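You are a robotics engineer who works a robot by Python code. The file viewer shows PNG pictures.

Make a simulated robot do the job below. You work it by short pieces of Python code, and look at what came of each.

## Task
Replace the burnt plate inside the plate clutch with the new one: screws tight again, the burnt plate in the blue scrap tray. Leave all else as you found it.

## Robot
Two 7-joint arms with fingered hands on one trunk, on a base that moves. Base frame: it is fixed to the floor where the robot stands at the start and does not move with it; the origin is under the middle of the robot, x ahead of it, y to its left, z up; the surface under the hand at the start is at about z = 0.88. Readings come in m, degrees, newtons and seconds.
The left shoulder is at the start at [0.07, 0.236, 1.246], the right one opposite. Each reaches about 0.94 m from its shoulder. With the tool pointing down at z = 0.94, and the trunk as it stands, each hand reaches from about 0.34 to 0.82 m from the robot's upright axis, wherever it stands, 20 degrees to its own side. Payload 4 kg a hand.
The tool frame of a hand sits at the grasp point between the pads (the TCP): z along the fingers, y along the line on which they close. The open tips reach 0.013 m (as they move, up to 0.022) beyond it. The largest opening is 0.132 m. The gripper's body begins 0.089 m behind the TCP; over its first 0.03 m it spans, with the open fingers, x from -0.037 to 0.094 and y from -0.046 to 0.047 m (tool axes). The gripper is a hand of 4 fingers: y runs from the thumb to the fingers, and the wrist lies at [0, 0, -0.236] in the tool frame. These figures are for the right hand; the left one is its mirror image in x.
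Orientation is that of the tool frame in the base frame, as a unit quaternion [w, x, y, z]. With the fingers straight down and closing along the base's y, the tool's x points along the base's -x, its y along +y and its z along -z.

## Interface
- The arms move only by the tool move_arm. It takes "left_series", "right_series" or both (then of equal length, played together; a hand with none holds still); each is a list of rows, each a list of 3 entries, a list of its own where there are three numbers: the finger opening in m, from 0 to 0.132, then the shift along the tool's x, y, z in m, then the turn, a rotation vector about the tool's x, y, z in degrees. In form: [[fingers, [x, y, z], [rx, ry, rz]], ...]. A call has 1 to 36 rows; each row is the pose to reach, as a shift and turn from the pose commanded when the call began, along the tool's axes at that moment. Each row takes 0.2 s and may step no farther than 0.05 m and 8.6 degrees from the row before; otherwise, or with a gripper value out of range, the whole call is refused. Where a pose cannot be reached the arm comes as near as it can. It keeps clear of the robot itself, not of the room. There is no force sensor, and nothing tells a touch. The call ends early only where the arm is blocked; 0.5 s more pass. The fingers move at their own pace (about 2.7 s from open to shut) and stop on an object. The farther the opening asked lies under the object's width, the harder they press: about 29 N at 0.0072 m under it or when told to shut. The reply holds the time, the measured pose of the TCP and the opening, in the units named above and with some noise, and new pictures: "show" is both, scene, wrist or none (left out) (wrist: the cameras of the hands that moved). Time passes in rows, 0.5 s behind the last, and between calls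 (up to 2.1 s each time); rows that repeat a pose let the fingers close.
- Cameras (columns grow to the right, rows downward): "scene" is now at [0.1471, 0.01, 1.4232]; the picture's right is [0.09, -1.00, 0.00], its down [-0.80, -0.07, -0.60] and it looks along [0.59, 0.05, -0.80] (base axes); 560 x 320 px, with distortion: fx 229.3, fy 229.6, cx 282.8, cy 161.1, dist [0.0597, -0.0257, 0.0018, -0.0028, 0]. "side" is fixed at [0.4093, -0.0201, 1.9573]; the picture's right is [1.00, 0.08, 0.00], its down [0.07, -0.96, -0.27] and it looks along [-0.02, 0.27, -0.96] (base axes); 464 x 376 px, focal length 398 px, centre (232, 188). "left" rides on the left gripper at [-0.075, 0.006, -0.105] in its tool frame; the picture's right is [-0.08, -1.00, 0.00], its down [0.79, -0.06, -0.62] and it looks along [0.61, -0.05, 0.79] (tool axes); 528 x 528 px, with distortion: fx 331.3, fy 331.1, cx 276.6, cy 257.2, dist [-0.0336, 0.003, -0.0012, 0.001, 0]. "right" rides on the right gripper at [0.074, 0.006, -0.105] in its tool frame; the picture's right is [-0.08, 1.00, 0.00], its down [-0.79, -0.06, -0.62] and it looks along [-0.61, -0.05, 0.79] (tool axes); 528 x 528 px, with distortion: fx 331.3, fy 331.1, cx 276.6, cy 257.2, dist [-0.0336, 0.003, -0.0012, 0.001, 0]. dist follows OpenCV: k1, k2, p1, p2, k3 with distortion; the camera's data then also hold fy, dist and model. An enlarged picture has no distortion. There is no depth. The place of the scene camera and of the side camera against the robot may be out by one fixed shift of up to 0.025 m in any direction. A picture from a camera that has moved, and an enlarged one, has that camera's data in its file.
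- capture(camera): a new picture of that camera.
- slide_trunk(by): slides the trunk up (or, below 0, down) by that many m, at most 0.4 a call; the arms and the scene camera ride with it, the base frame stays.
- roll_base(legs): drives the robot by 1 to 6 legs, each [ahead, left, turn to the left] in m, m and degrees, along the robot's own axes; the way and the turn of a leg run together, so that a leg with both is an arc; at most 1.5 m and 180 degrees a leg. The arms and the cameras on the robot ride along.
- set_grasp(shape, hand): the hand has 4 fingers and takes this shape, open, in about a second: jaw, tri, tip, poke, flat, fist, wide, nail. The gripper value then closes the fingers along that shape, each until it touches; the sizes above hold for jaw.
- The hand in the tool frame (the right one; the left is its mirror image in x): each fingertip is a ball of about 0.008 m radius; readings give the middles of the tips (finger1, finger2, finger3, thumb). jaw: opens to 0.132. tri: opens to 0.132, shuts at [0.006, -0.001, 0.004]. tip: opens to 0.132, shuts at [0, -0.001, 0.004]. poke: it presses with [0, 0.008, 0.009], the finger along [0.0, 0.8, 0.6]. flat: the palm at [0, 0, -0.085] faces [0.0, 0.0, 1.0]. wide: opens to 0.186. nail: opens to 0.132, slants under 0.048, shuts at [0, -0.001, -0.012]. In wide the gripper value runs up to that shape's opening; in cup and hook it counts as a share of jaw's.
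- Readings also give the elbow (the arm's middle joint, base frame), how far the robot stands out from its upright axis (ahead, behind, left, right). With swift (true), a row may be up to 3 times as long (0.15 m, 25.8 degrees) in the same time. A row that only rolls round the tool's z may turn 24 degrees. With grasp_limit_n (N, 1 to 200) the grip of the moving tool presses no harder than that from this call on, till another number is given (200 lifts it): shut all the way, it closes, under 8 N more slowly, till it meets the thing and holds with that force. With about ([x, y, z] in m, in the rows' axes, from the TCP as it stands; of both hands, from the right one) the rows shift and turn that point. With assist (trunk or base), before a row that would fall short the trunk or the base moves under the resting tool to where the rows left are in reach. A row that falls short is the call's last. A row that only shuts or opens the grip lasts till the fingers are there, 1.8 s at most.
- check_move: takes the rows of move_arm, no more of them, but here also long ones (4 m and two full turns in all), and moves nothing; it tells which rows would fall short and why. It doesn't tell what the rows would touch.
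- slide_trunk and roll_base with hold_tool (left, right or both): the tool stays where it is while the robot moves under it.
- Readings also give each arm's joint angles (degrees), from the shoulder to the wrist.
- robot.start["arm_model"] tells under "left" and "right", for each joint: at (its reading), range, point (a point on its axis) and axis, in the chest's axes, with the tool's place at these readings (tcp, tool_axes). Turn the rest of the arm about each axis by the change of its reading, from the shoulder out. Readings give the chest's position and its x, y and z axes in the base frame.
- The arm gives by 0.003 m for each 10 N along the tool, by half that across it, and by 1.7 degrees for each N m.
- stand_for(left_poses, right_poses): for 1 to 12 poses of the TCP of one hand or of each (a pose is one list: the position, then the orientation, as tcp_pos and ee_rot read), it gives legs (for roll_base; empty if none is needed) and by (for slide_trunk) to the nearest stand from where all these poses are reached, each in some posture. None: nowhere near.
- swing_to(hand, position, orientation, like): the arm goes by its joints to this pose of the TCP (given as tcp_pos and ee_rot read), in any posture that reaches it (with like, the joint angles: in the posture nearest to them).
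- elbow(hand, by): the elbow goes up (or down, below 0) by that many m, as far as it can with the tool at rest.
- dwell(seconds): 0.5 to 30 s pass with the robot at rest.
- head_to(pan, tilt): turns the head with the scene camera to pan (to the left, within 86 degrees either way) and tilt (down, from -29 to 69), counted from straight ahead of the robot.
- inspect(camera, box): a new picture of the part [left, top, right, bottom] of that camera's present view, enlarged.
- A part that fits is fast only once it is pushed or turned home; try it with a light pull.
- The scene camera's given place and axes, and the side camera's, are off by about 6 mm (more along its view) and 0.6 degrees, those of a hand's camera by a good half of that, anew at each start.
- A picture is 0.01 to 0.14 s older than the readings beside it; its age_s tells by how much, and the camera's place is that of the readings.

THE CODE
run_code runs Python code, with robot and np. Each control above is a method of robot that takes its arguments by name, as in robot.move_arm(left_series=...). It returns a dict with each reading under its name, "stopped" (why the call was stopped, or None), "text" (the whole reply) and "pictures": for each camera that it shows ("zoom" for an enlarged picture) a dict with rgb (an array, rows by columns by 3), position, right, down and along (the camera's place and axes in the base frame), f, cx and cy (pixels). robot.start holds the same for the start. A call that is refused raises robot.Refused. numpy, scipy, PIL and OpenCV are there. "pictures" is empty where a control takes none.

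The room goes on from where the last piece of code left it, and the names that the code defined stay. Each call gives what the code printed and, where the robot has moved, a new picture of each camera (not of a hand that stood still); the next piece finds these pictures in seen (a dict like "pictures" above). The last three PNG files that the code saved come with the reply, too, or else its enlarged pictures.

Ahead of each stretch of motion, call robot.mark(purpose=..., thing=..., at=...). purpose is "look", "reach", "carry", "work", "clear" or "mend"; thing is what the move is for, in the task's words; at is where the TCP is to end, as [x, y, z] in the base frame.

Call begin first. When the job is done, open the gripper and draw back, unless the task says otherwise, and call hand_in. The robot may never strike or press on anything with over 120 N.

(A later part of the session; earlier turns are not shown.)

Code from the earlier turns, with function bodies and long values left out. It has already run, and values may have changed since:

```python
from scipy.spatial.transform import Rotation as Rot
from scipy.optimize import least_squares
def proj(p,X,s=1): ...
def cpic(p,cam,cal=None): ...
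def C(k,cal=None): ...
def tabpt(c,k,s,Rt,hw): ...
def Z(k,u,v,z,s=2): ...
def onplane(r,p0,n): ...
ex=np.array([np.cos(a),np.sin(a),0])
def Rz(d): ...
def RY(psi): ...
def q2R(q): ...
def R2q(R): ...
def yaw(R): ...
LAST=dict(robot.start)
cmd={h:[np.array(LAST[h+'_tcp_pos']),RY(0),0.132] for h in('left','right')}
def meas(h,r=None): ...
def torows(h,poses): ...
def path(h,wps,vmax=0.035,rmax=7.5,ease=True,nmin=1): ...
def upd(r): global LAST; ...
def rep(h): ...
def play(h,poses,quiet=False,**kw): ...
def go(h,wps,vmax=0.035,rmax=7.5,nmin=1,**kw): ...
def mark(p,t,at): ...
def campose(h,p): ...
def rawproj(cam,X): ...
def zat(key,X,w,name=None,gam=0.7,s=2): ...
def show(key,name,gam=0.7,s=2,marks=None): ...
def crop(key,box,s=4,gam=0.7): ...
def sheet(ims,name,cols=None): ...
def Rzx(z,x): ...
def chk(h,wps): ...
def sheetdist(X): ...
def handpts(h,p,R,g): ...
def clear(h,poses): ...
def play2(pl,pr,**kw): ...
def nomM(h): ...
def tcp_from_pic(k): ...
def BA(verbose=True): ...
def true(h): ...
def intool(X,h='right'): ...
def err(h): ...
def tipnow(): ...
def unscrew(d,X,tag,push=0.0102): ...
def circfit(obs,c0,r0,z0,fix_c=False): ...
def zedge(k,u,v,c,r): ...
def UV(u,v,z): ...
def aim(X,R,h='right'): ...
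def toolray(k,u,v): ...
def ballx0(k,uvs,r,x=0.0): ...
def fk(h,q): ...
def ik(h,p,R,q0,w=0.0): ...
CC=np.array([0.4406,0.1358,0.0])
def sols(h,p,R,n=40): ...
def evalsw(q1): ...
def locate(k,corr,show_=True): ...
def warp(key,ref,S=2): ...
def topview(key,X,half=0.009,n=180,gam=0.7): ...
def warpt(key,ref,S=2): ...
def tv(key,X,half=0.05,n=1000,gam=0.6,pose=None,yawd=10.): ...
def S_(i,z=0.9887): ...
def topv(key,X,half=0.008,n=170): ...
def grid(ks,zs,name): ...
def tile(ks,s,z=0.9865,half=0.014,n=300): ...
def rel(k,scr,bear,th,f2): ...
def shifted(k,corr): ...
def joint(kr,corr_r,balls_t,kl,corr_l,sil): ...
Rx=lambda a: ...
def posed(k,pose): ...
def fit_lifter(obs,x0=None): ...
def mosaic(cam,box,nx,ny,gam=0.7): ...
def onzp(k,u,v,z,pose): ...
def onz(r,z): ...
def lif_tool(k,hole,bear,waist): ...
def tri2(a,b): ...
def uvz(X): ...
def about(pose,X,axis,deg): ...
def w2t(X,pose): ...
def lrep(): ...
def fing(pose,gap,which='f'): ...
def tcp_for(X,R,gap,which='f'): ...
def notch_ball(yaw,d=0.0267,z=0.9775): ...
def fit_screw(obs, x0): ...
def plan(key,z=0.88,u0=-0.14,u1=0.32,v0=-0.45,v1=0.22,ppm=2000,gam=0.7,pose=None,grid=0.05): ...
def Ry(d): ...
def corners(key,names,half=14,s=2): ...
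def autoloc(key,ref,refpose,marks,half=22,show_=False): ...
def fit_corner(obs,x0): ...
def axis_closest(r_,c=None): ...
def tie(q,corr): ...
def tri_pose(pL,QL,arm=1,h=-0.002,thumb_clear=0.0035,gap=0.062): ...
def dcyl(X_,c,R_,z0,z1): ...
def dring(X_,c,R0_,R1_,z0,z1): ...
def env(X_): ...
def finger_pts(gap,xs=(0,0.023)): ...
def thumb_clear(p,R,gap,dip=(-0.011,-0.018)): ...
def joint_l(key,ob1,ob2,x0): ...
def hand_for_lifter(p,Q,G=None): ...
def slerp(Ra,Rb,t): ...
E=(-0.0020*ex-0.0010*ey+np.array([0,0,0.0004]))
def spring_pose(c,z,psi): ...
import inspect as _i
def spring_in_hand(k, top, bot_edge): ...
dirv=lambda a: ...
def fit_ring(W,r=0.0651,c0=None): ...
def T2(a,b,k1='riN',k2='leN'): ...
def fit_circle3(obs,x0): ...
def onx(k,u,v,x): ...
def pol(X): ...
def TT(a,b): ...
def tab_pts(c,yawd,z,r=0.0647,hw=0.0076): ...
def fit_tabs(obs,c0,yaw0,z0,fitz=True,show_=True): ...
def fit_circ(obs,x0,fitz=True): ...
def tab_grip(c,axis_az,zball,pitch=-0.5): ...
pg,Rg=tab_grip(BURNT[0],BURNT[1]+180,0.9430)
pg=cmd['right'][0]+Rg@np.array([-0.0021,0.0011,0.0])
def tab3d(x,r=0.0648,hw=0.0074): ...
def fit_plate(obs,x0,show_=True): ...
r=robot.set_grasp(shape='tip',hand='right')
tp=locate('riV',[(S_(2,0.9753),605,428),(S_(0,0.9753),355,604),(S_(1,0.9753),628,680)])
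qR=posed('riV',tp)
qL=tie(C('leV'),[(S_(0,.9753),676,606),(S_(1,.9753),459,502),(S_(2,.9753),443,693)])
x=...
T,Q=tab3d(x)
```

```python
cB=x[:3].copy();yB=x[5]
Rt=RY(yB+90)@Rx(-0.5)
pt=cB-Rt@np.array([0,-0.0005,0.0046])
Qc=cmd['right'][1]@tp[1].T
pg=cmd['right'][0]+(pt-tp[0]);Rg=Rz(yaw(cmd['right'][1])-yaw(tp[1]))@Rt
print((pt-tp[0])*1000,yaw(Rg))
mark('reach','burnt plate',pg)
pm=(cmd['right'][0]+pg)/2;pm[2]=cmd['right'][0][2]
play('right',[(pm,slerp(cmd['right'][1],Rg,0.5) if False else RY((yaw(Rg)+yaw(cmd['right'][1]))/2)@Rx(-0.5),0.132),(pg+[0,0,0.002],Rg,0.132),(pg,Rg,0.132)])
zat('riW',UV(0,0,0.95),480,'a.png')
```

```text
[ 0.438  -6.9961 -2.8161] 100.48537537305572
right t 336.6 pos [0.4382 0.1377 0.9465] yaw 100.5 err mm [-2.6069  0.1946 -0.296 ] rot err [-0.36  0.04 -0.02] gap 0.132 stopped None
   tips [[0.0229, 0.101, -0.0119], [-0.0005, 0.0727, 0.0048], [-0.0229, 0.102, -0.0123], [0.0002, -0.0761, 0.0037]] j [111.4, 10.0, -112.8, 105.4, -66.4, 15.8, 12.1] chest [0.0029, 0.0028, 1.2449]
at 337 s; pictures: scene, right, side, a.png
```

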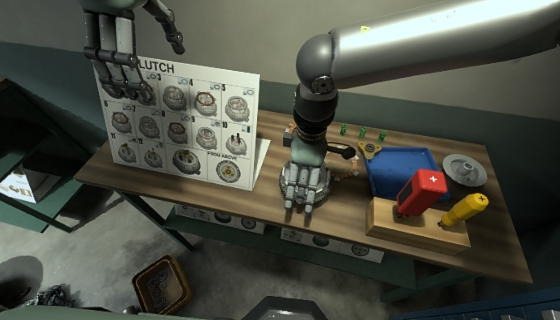

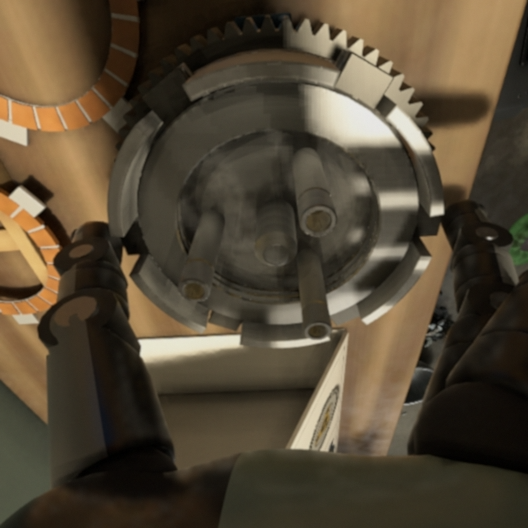

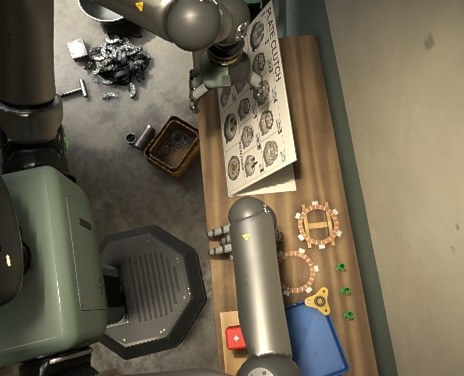

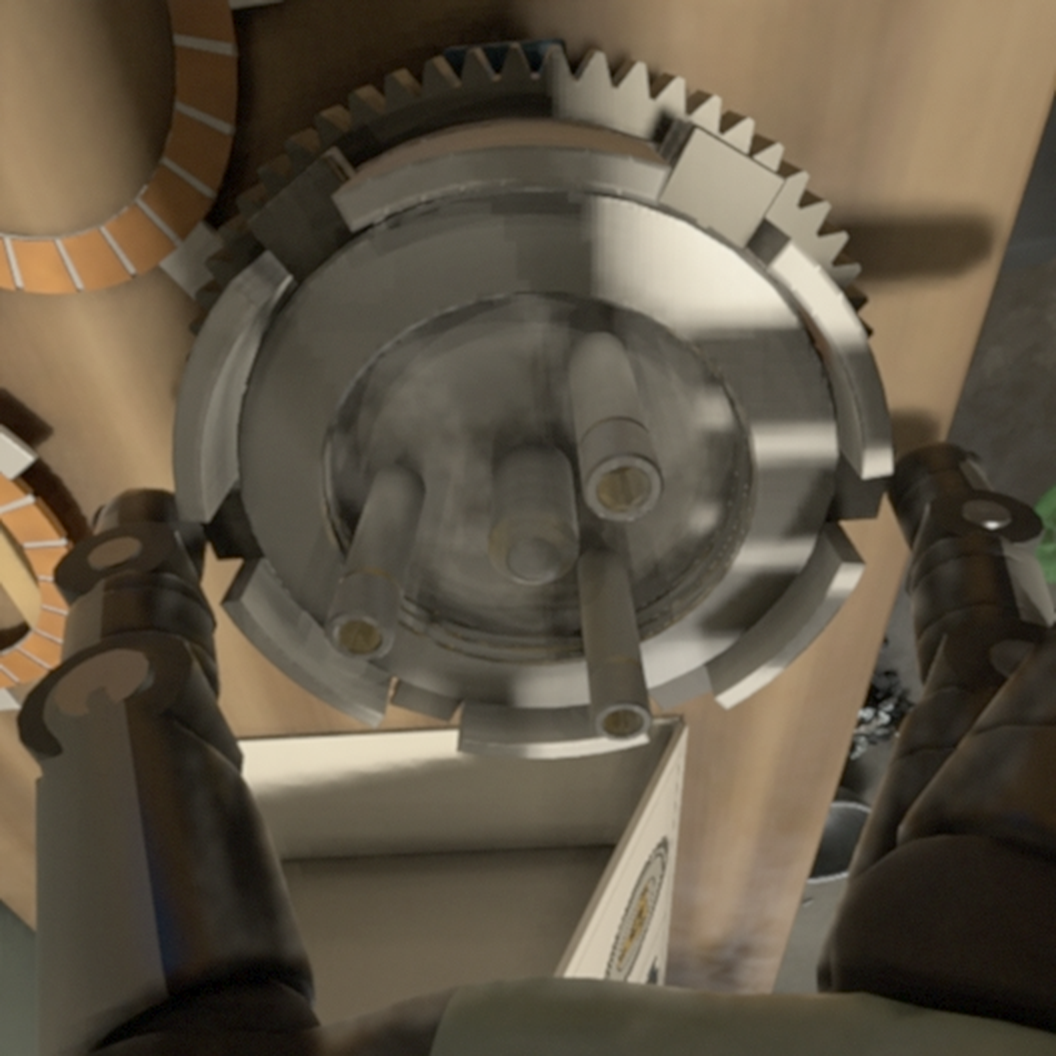

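```python
tp=locate('riW',[(S_(2,0.9753),622,487),(S_(0,0.9753),360,636),(S_(1,0.9753),622,722)])
qR=posed('riW',tp)
print('true-cmd',(tp[0]-cmd['right'][0])*1000)
x=fit_tabs([(qR,[(693,125),(786,179),(220,558),(876,517),(390,703),(449,721),(325,158),(246,224)])],cB,yB,0.942,fitz=False)
T=tab_pts(x[:2],x[2],0.942,0.0648,0.0074)
for k in [(0,'m'),(0,'p'),(3,'m'),(3,'p')]: print(k,w2t(T[k],tp)*1000)
print('centre',w2t(np.r_[x[:2],0.942],tp)*1000)
```

```text
locate: shift mm [ 0.5191 -0.5736 -0.0437] yaw -0.37 res [ 0.5  0.9 -0.9 -0.1  0.4 -1.1]
true-cmd [-1.7495 -1.5105  0.348 ]
tabs: centre [ -1.   0. 942.] yaw 10.05 r,hw [64.6082  7.6853] res [ 1.4 -0.5 -0.9  0.5 -1.5  2.  -0.3  0.3 -0.1 -0.8  1.5 -0.6 -1.3 -1.1  1.7  0.7 -0.  -0.5  0.4]
(0, 'm') [  7.8535 -65.3042   4.522 ]
(0, 'p') [ -6.9463 -65.309    4.4503]
(3, 'm') [-6.9946 64.2844  5.7604]
(3, 'p') [ 7.8052 64.2892  5.8321]
centre [ 0.4294 -0.5099  5.1412]
at 337 s; pictures: none, as the robot has not moved
```

```python
pg=cmd['right'][0]+Rg@np.array([0.0003,0,0.0003])
play('right',[(pg,Rg,0.118),(pg,Rg,0.118),(pg,Rg,0.118),(pg,Rg,0.118)],grasp_limit_n=5)
GRIP_B=(pg.copy(),Rg.copy())
zat('riX',UV(0,0,0.95),480,'a.png')
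print('text',LAST.keys())
```

```text
right t 338.3 pos [0.4403 0.1363 0.9477] yaw 100.3 err mm [-0.5589 -0.9099  1.204 ] rot err [-0.35 -0.13 -0.18] gap 0.1289 stopped None
   tips [[0.0228, 0.0864, 0.0002], [0.0007, 0.0699, 0.0055], [-0.023, 0.0904, -0.0038], [0.0001, -0.0744, 0.0044]] j [111.4, 10.2, -112.8, 105.7, -66.4, 15.7, 12.1] chest [0.0028, 0.0029, 1.2449]
text dict_keys(['stopped', 'text', 'time_s', 'left_tcp_pos', 'left_ee_rot', 'left_finger_gap', 'left_shape', 'left_fingertips', 'left_joint angles', 'left_elbow', 'right_tcp_pos', 'right_ee_rot', 'right_finger_gap', 'right_shape', 'right_fingertips', 'right_joint angles', 'right_elbow', "right joints allow a turn about the tool's z of", 'trunk travel left (down, up)', 'robot x, y, heading', 'stands out', 'chest position', 'chest axes', 'head pan, tilt', 'pictures'])
at 338 s; pictures: scene, right, side, a.png
```

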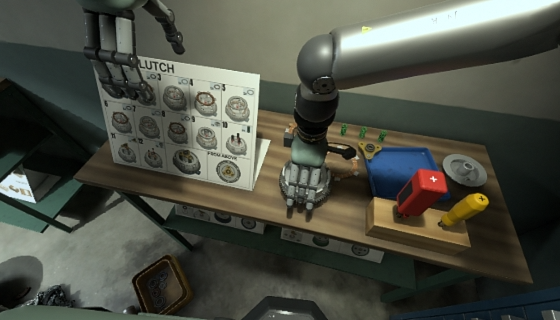

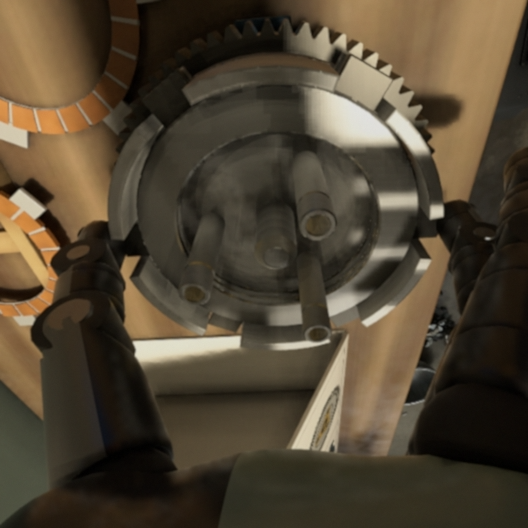

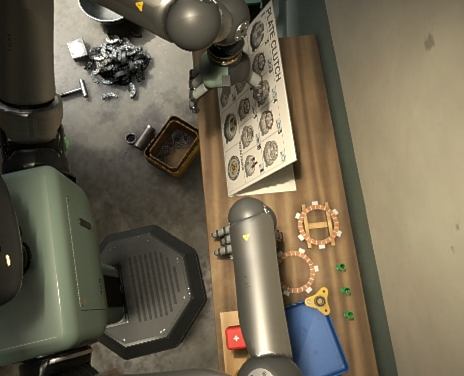

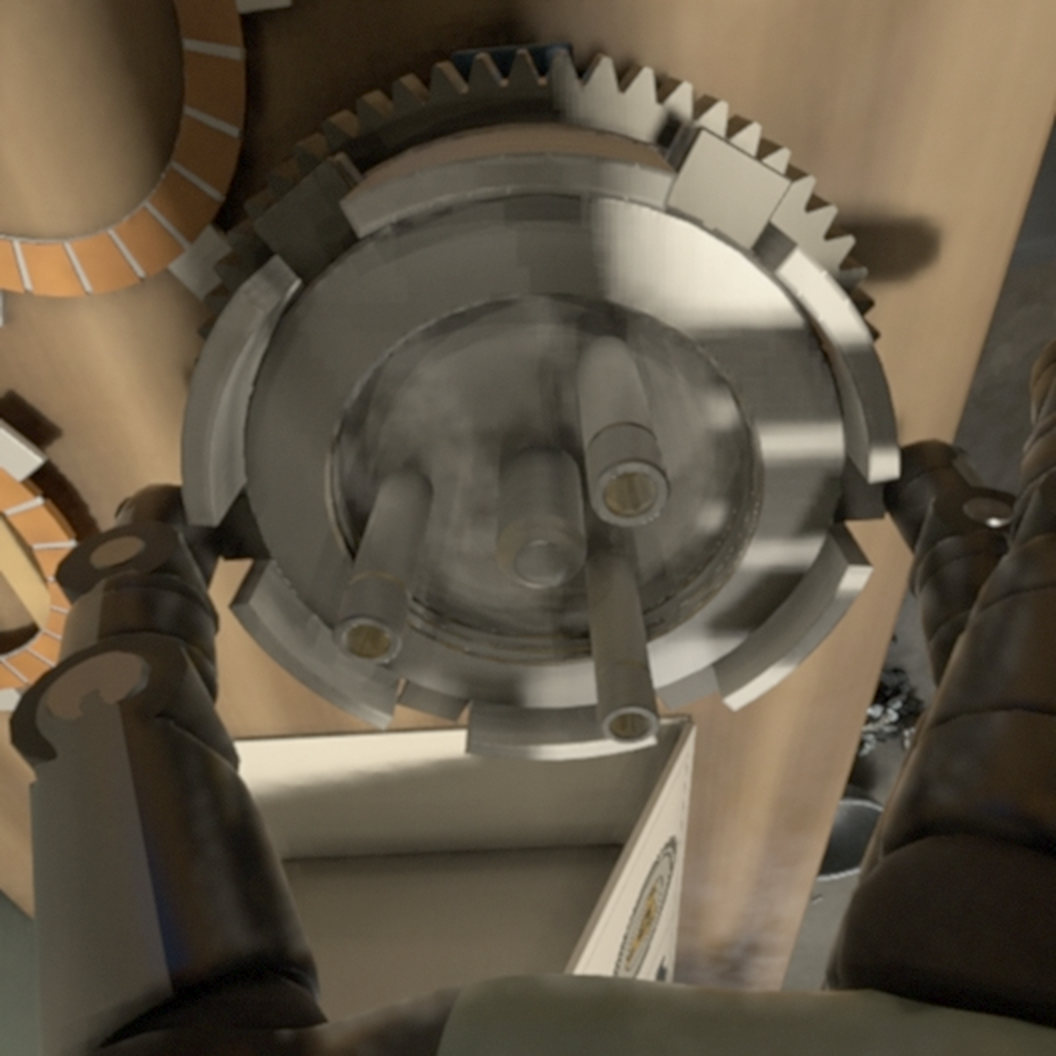

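```python
mark('carry','burnt plate',pg+[0,0,0.014])
play('right',[(pg+[0,0,dz],Rg,0.118) for dz in (0.002,0.0045,0.007)])
zat('riY',UV(0,0,0.955),480,'a.png')
zat('leY',UV(0,0,0.955),130,'b.png')
zat('scY',UV(-0.02,0,0.95),75,'c.png')
```

```text
right t 339.4 pos [0.4391 0.1369 0.9529] yaw 100.3 err mm [-1.7589 -0.3099 -0.596 ] rot err [-0.28 -0.04 -0.18] gap 0.1291 stopped None
   tips [[0.0228, 0.0864, 0.0002], [0.0007, 0.0699, 0.0055], [-0.0234, 0.0826, 0.001], [0.0003, -0.073, 0.0035]] j [112.5, 10.1, -113.2, 105.8, -65.9, 16.7, 12.4] chest [0.0037, 0.0028, 1.2471]
at 339 s; pictures: scene, right, side, a.png, b.png, c.png
```

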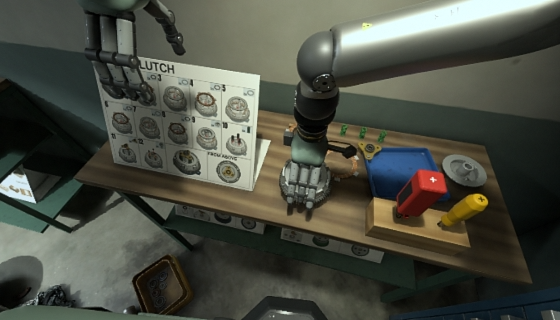

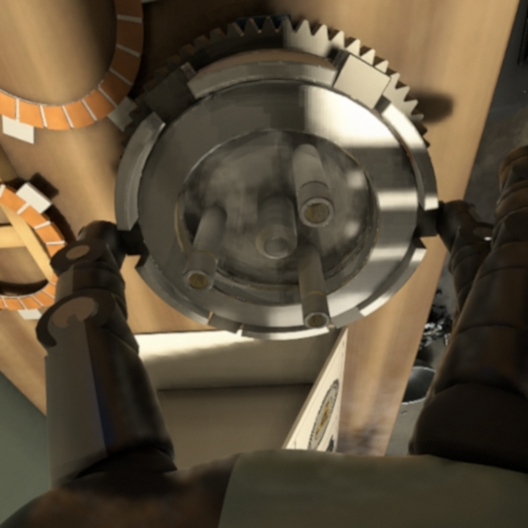

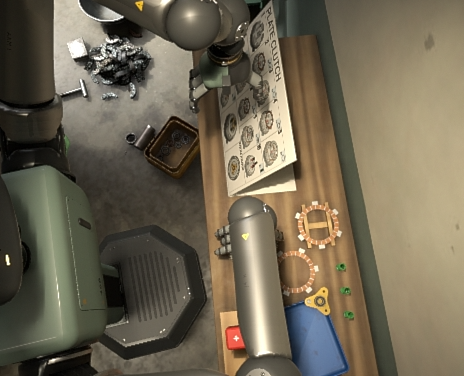

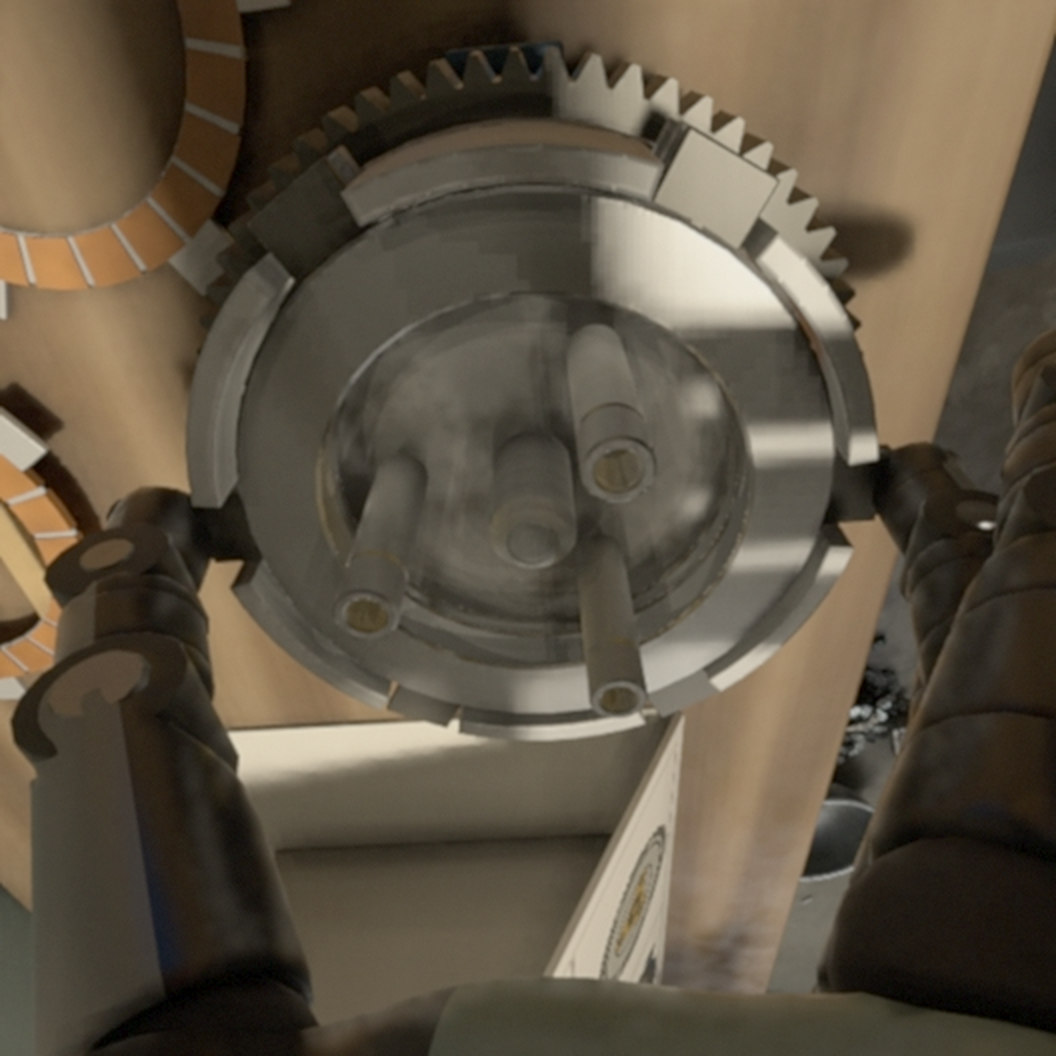

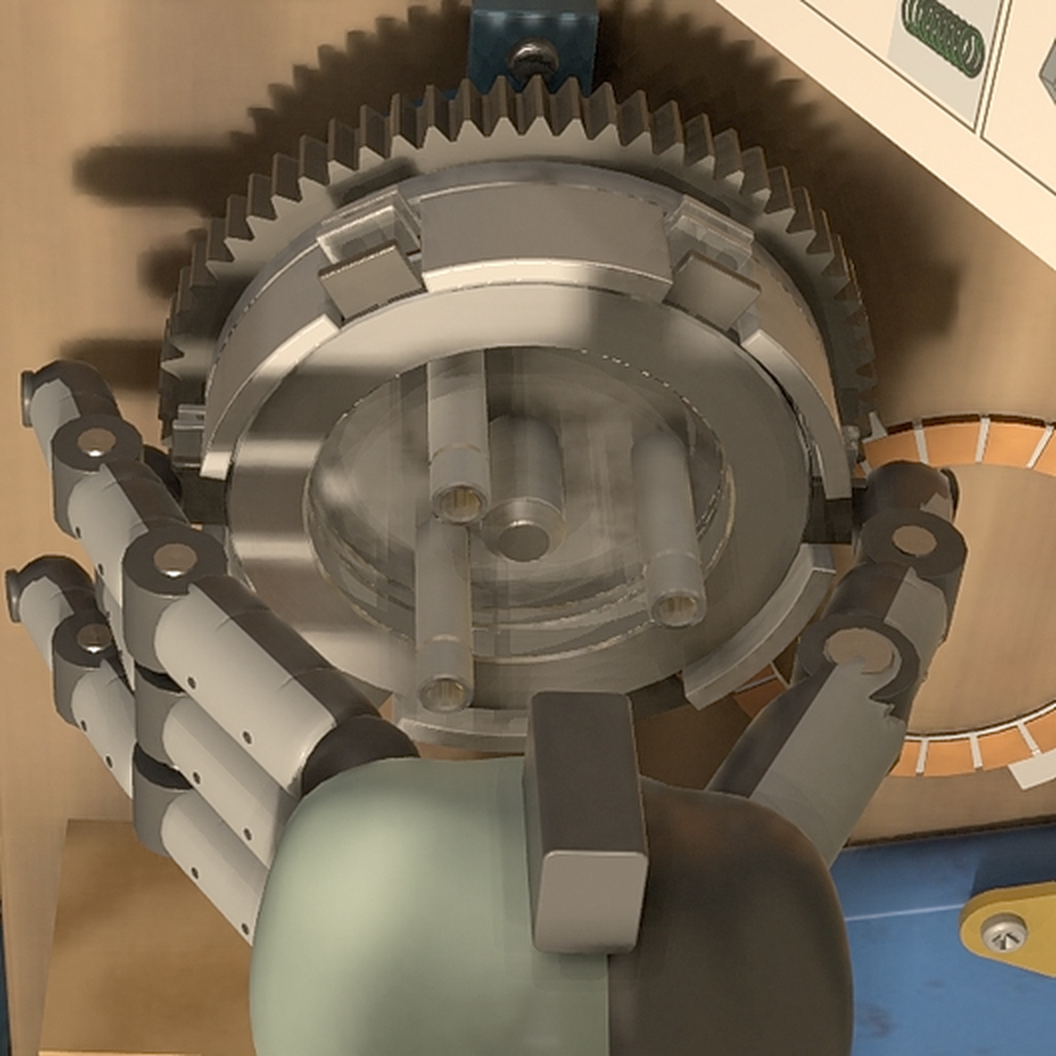

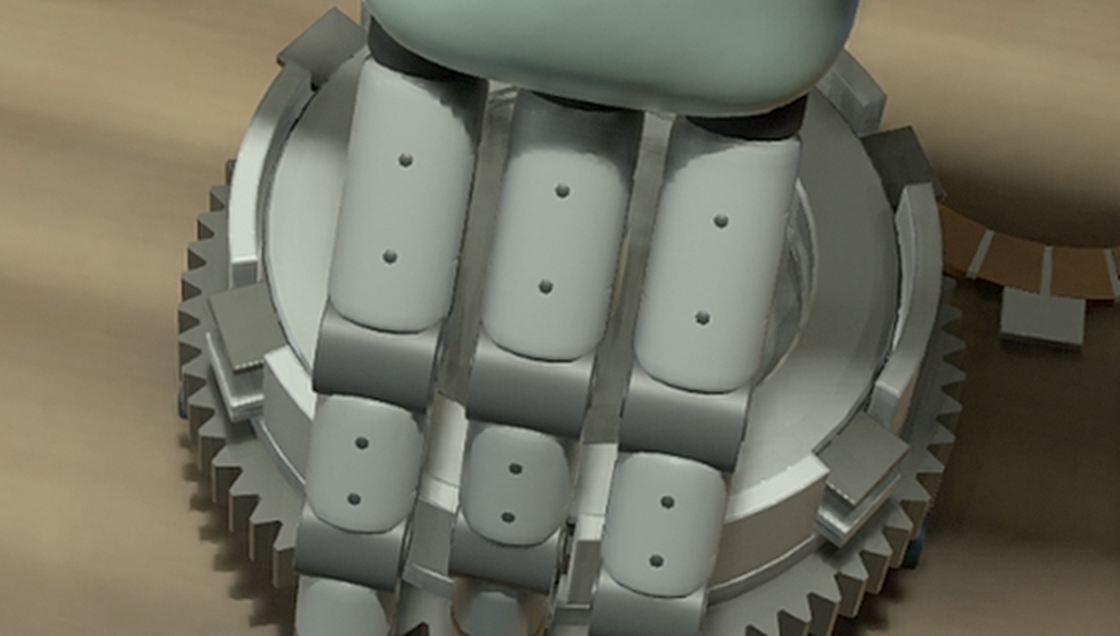

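```python
play('right',[(pg+[0,0,dz],Rg,0.118) for dz in (0.011,0.015,0.0175)],quiet=True)
pr=pg+[0,0,0.0175]
R30=Rz(30)@Rg
poses=[(pr+0.0006*ex*a/30,Rz(a)@Rg,0.118) for a in (3,9,15,21,27,30)]
pr=pr+0.0006*ex
poses+=[(pr-[0,0,0.002],R30,0.118),(pr-[0,0,0.0033],R30,0.118)]
play('right',poses)
zat('riZ',UV(0,0,0.96),480,'a.png')
zat('leZ',UV(0,0,0.955),130,'b.png')
zat('scZ',UV(-0.02,0,0.95),75,'c.png')
```

```text
right t 342.2 pos [0.4406 0.1371 0.9605] yaw 130.5 err mm [-0.8498 -0.2141 -0.196 ] rot err [-0.1   0.07 -0.03] gap 0.1291 stopped None
   tips [[0.0228, 0.0864, 0.0002], [0.0007, 0.0699, 0.0055], [-0.0234, 0.0826, 0.001], [0.0003, -0.073, 0.0035]] j [115.3, 9.3, -115.3, 106.1, -63.4, 18.8, -16.9] chest [0.0037, 0.0027, 1.2471]
at 342 s; pictures: scene, right, side, a.png, b.png, c.png
```

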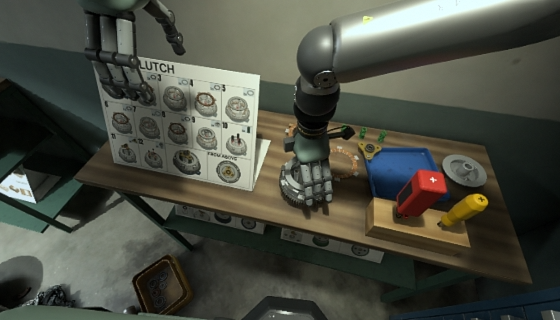

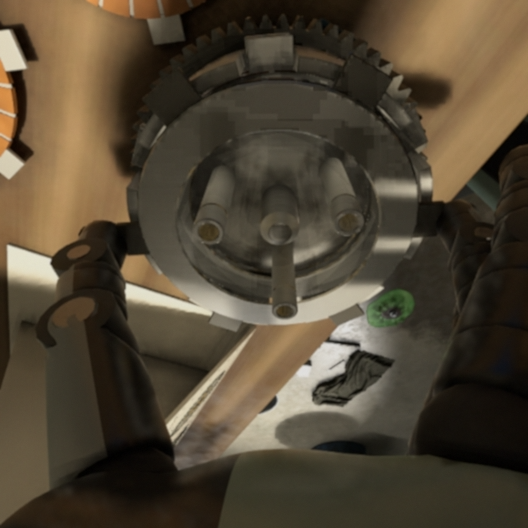

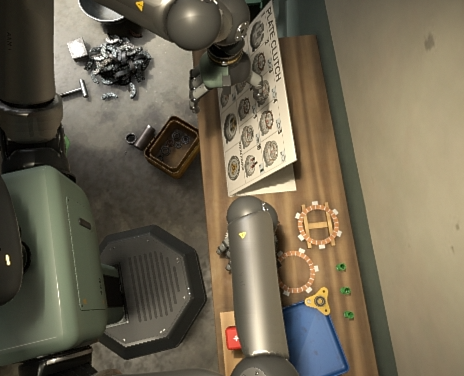

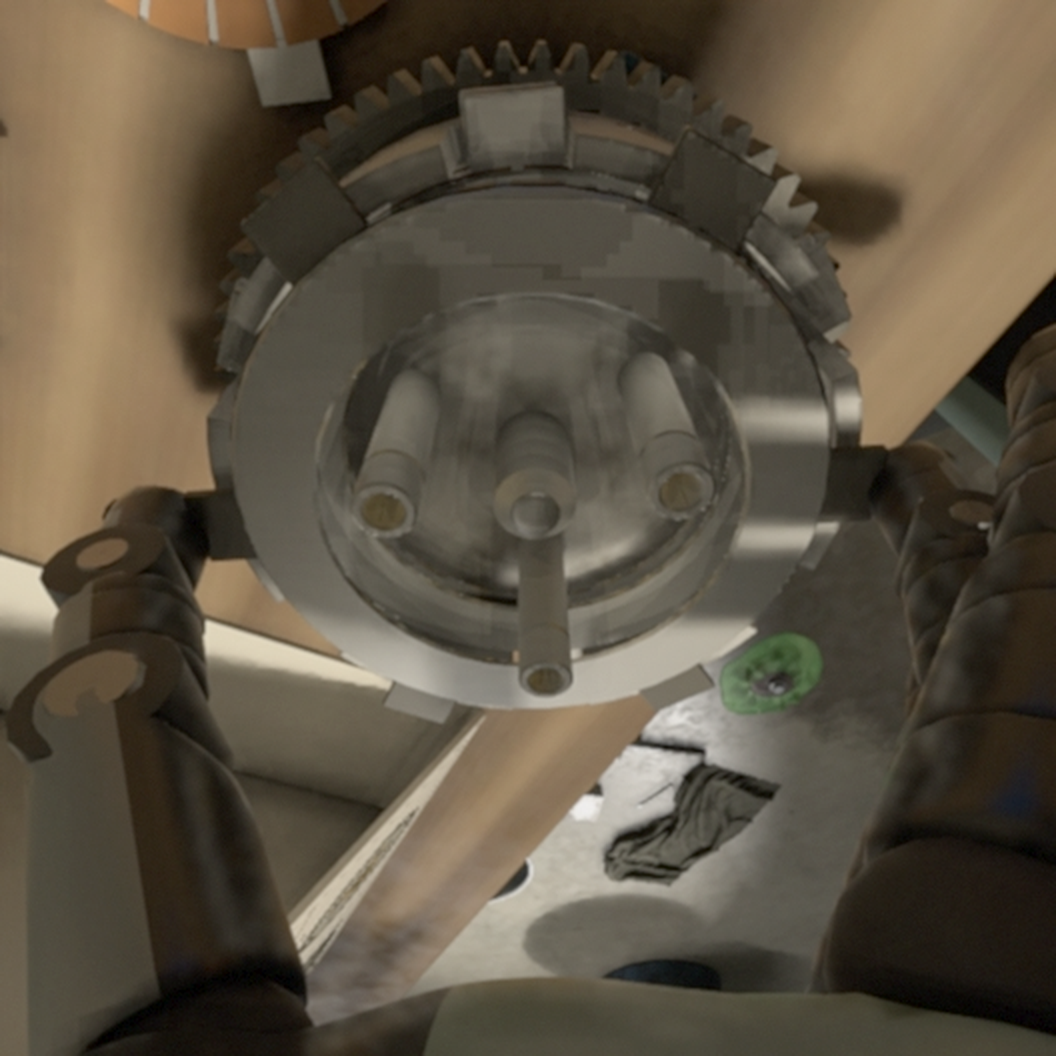

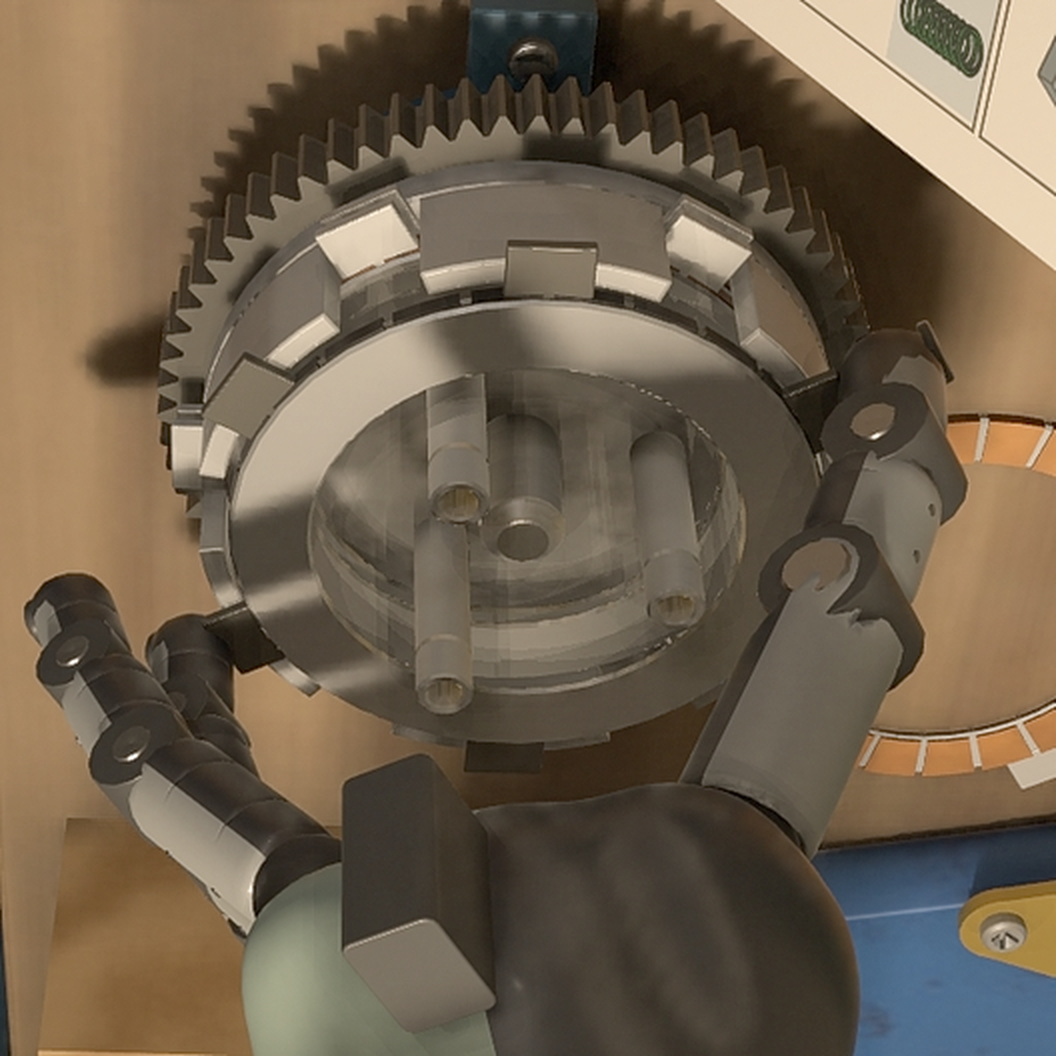

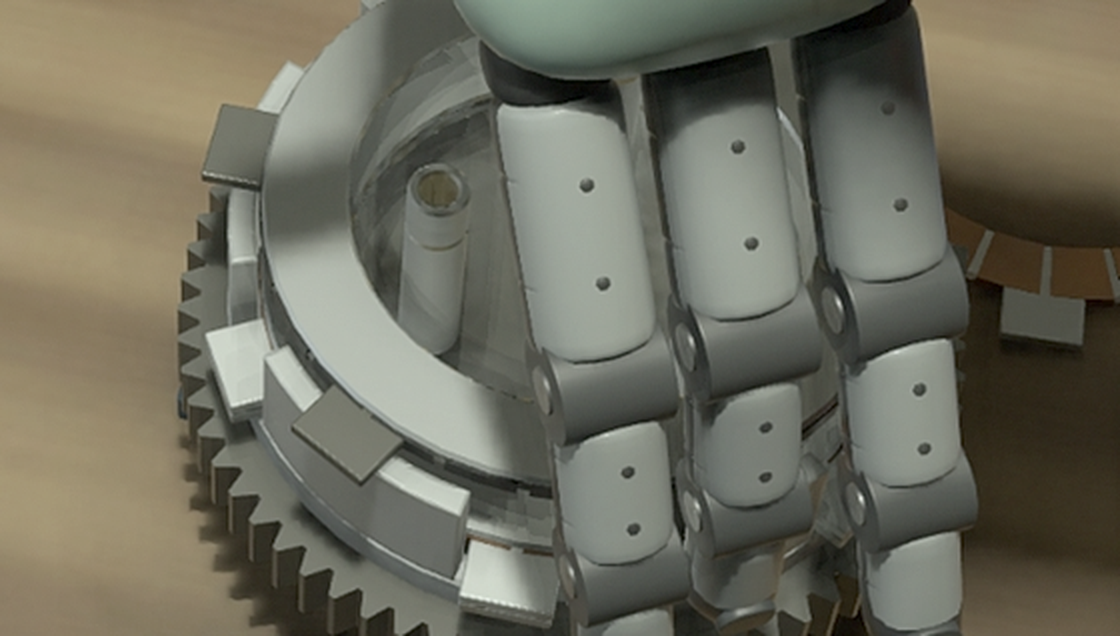

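```python
tp=locate('riZ',[(S_(2,0.9753),683,492),(S_(0,0.9753),385,511),(S_(1,0.9753),545,679)])
qR=posed('riZ',tp)
qL=tie(C('leZ'),[(S_(0,.9753),676,606),(S_(1,.9753),459,502),(S_(2,.9753),443,693)])
x=fit_plate([(qR,[(690,131),(776,180),(314,159),(242,226),(208,558),(871,517),(384,706),(444,723),(654,707),(713,686)]),(qL,[(508,246),(597,248),(248,356),(206,403),(466,770),(542,772),(244,672)])],np.r_[CC[:2],0.956,0,0,40.2])
print('true-cmd',(tp[0]-cmd['right'][0])*1000,w2t(x[:3],tp)*1000)
```

```text
locate: shift mm [ 1.7546 -0.4961  0.5535] yaw 0.08 res [-0.4  0.3 -0.2 -0.7  0.7  0.4]
tie mm [ 1.23 -0.14] [-0.9  1.3  0.4 -0.3  0.5 -1. ]
plate: centre [  0.8   0.6 956.3] tilt [ 0.3  -0.04] yaw 40.51 res [-0.4 -4.4  0.8 -0.3 -0.7  0.2 -2.2 -1.4  0.6  3.5 -2.2  0.3 -1.1 -0.9 -2.7 -0.6  2.4  2.9 -0.2 -0.4  1.9 -2.1 -0.2 -1.2 -4.  -0.2 -3.8  7.9 -0.1
 -0.1 -2.2  0.  -2.4 -1.3]
true-cmd [-0.8161 -1.0611  0.4791] [ 0.1796 -0.7059  4.8628]
at 342 s; pictures: none, as the robot has not moved
```

```python
p=cmd['right'][0]-[0,0,0.0008];REST_B=(p.copy(),R30.copy())
play('right',[(p,R30,0.118)],quiet=True)
mark('clear','burnt plate',p+[0,0,0.03])
play('right',[(p,R30,0.132),(p,R30,0.132)],grasp_limit_n=8,quiet=True)
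def ring_pose(c,az,ztop,rmid=0.04735,pitch=-7.5,tilt=None):
    """pinch across the ring's width at base azimuth az; finger outside; ztop = ring top"""
    R=RY(az-90)@Rx(pitch)
    X=np.array([c[0],c[1],ztop-0.0005])+rmid*dirv(az)
    return X-R@np.array([0,-0.0005,0.004]),R
cS=x[:3].copy()
ps,Rs=ring_pose(cS,190,0.9575);ps=ps-E
mark('reach','steel ring',ps)
wps=[(p+[0,0,0.012],R30,0.132),(p+[0,0,0.036],Rz(-5)@R30,0.125),((p+ps)/2*[1,1,0]+[0,0,0.999],RY(112)@Rx(-4),0.08),(ps+[0,0,0.034],Rs,0.04),(ps+[0,0,0.034],Rs,0.027)]
poses=path('right',wps[:4],0.012,6)+[wps[4]]
print(len(poses),[round(g,3) for _,_,g in poses])
play('right',poses)
zat('riA2',UV(-0.02,0,0.96),400,'a.png')
zat('leA2',UV(0,0,0.955),130,'b.png')
```

```text
10 [np.float64(0.132), np.float64(0.13), np.float64(0.127), np.float64(0.119), np.float64(0.101), np.float64(0.083), np.float64(0.065), np.float64(0.047), np.float64(0.04), 0.027]
right t 347.2 pos [0.3937 0.1293 0.996 ] yaw 99.7 err mm [-2.7365 -0.3537  1.369 ] rot err [-0.18  0.13 -0.23] gap 0.0278 stopped None
   tips [[0.0226, 0.1013, -0.0119], [0.0007, 0.0208, 0.0049], [-0.0227, 0.1011, -0.0103], [-0.0003, -0.0237, 0.0031]] j [114.7, 12.2, -107.4, 109.2, -68.8, 26.0, 15.5] chest [0.0036, 0.0026, 1.2468]
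at 347 s; pictures: scene, right, side, a.png, b.png
```

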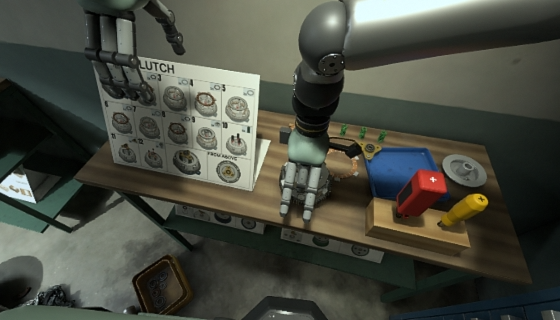

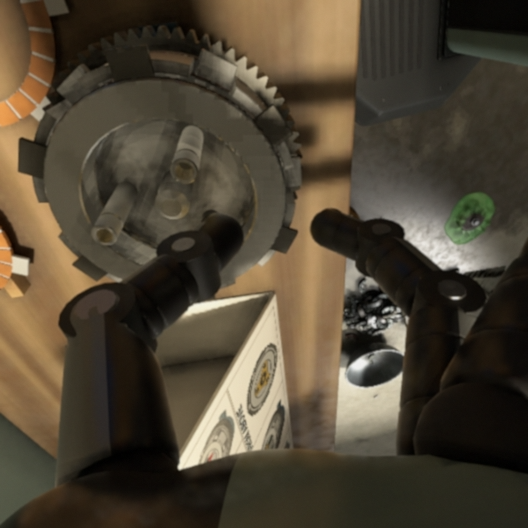

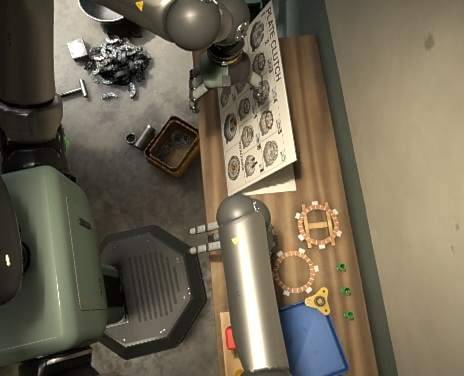

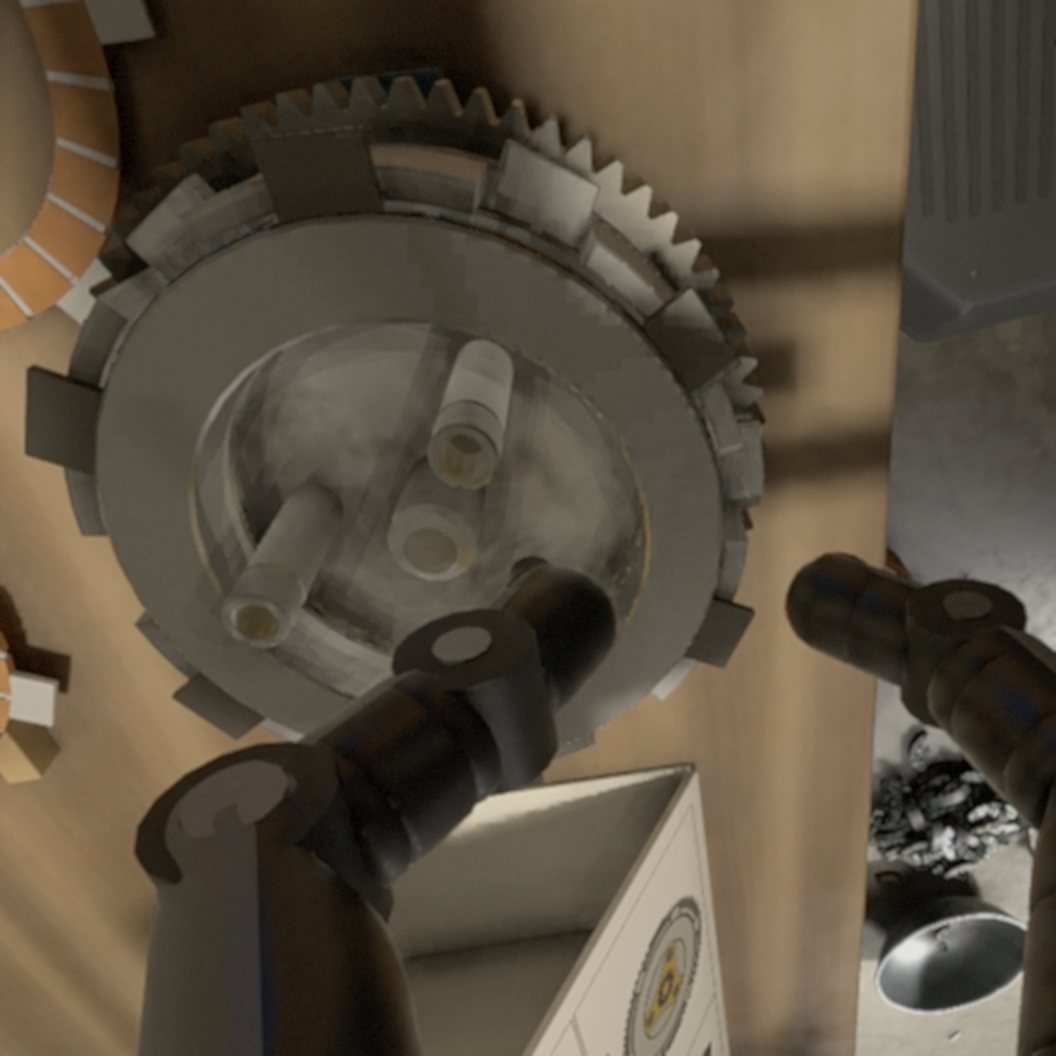

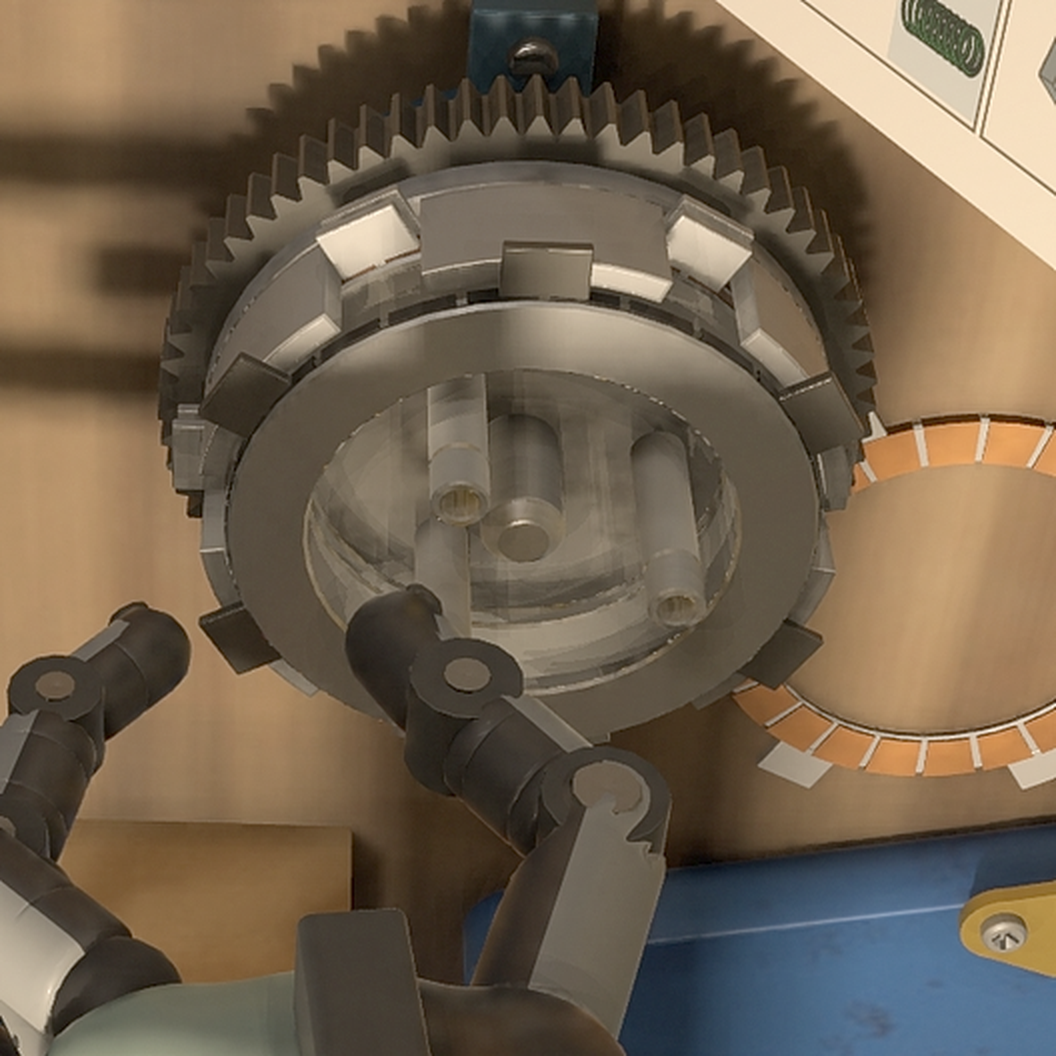

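```python
qL=tie(C('leA2'),[(S_(0,.9753),676,606),(S_(1,.9753),459,502)])
tp=locate('riA2',[(S_(2,0.9753),462,455),(S_(0,0.9753),255,621),(np.r_[CC[:2],0.9562],431,549)])
qR=posed('riA2',tp)
x=fit_plate([(qR,[(254,138),(366,130),(692,288),(738,360),(753,609),(725,667),(28,367),(24,456),(173,697),(235,738)]),(qL,[(503,247),(593,249),(244,356),(200,404),(831,377),(864,427),(199,624),(239,672),(823,641),(776,687)])],np.r_[CC[:2],0.9556,0,0,40.5])
BURNT2=x.copy()
xo=fit_circ([(qL,[(229,520),(817,520),(520,304),(300,384),(760,390),(700,700)]),(qR,[(97,450),(722,520),(400,221),(200,262),(620,318),(160,640),(640,700)])],[*CC[:2],0.9575,0.0546])
xi=fit_circ([(qL,[(304,525),(742,525),(520,369),(600,689),(380,410),(680,420)]),(qR,[(191,480),(651,530),(400,319),(250,368),(570,384),(300,672)])],[*CC[:2],0.9575,0.040])
print('true-cmd',(tp[0]-cmd['right'][0])*1000)
```

```text
tie mm [ 1.17 -0.07] [-0.7  0.8  0.6 -0.8]
locate: shift mm [ 0.0669  0.3985 -2.6878] yaw -0.31 res [ 0.1  2.3 -0.6  1.   0.5 -3.9]
plate: centre [ -0.1   0.  955.5] tilt [0.19 0.26] yaw 40.23 res [-5.  -0.6 -9.8 -4.7 -0.  -2.8  3.8  0.5  3.   5.7  0.1  1.7 -3.6  0.9 -1.  -3.4 -1.7  0.8  0.3  1.7  3.2 -3.8 -0.1 -3.  -3.7 -1.2 -1.9  5.9  2.
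 -3.3 -0.6  3.8 -1.  -3.4 -2.8 -2.3 -1.5 -2.1 -1.8 -1.8]
circle [  0.   -0.1 958.5] R 54.12 [ 0.08 -0.03  0.19  0.41 -0.16  0.79 -1.01  0.03 -0.13  0.09 -0.12  0.43 -0.59  0.2 ]
circle [ -0.5  -0.4 958.8] R 40.2 [-0.31  0.74  0.43  1.35  0.35 -0.07 -0.59 -0.04 -0.22 -0.49 -0.18 -0.98  0.26]
true-cmd [-1.8463 -1.0772 -0.4795]
at 347 s; pictures: none, as the robot has not moved
```

```python
cS=np.r_[CC[:2],0.9575]
pt,Rs=ring_pose(cS,190,0.9575);ps=pt-np.array([-0.0018,-0.0011,0.0005])+0.0008*dirv(190)
play('right',[(ps+[0,0,dz],Rs,0.027) for dz in (0.026,0.016,0.007,0.002,0.0008)])
zat('riB2',UV(-0.02,0,0.96),440,'a.png')
zat('leB2',UV(-0.045,0,0.96),88,'b.png')
```

```text
right t 348.5 pos [0.3927 0.1287 0.963 ] yaw 99.7 err mm [-2.3075  0.1566  1.669 ] rot err [-0.18  0.13 -0.23] gap 0.0279 stopped None
   tips [[0.0226, 0.1013, -0.0119], [0.0007, 0.0208, 0.0049], [-0.0231, 0.1029, -0.0128], [-0.0003, -0.0237, 0.0031]] j [112.1, 11.4, -110.2, 109.4, -66.1, 22.5, 15.9] chest [0.003, 0.003, 1.2448]
at 349 s; pictures: scene, right, side, a.png, b.png
```

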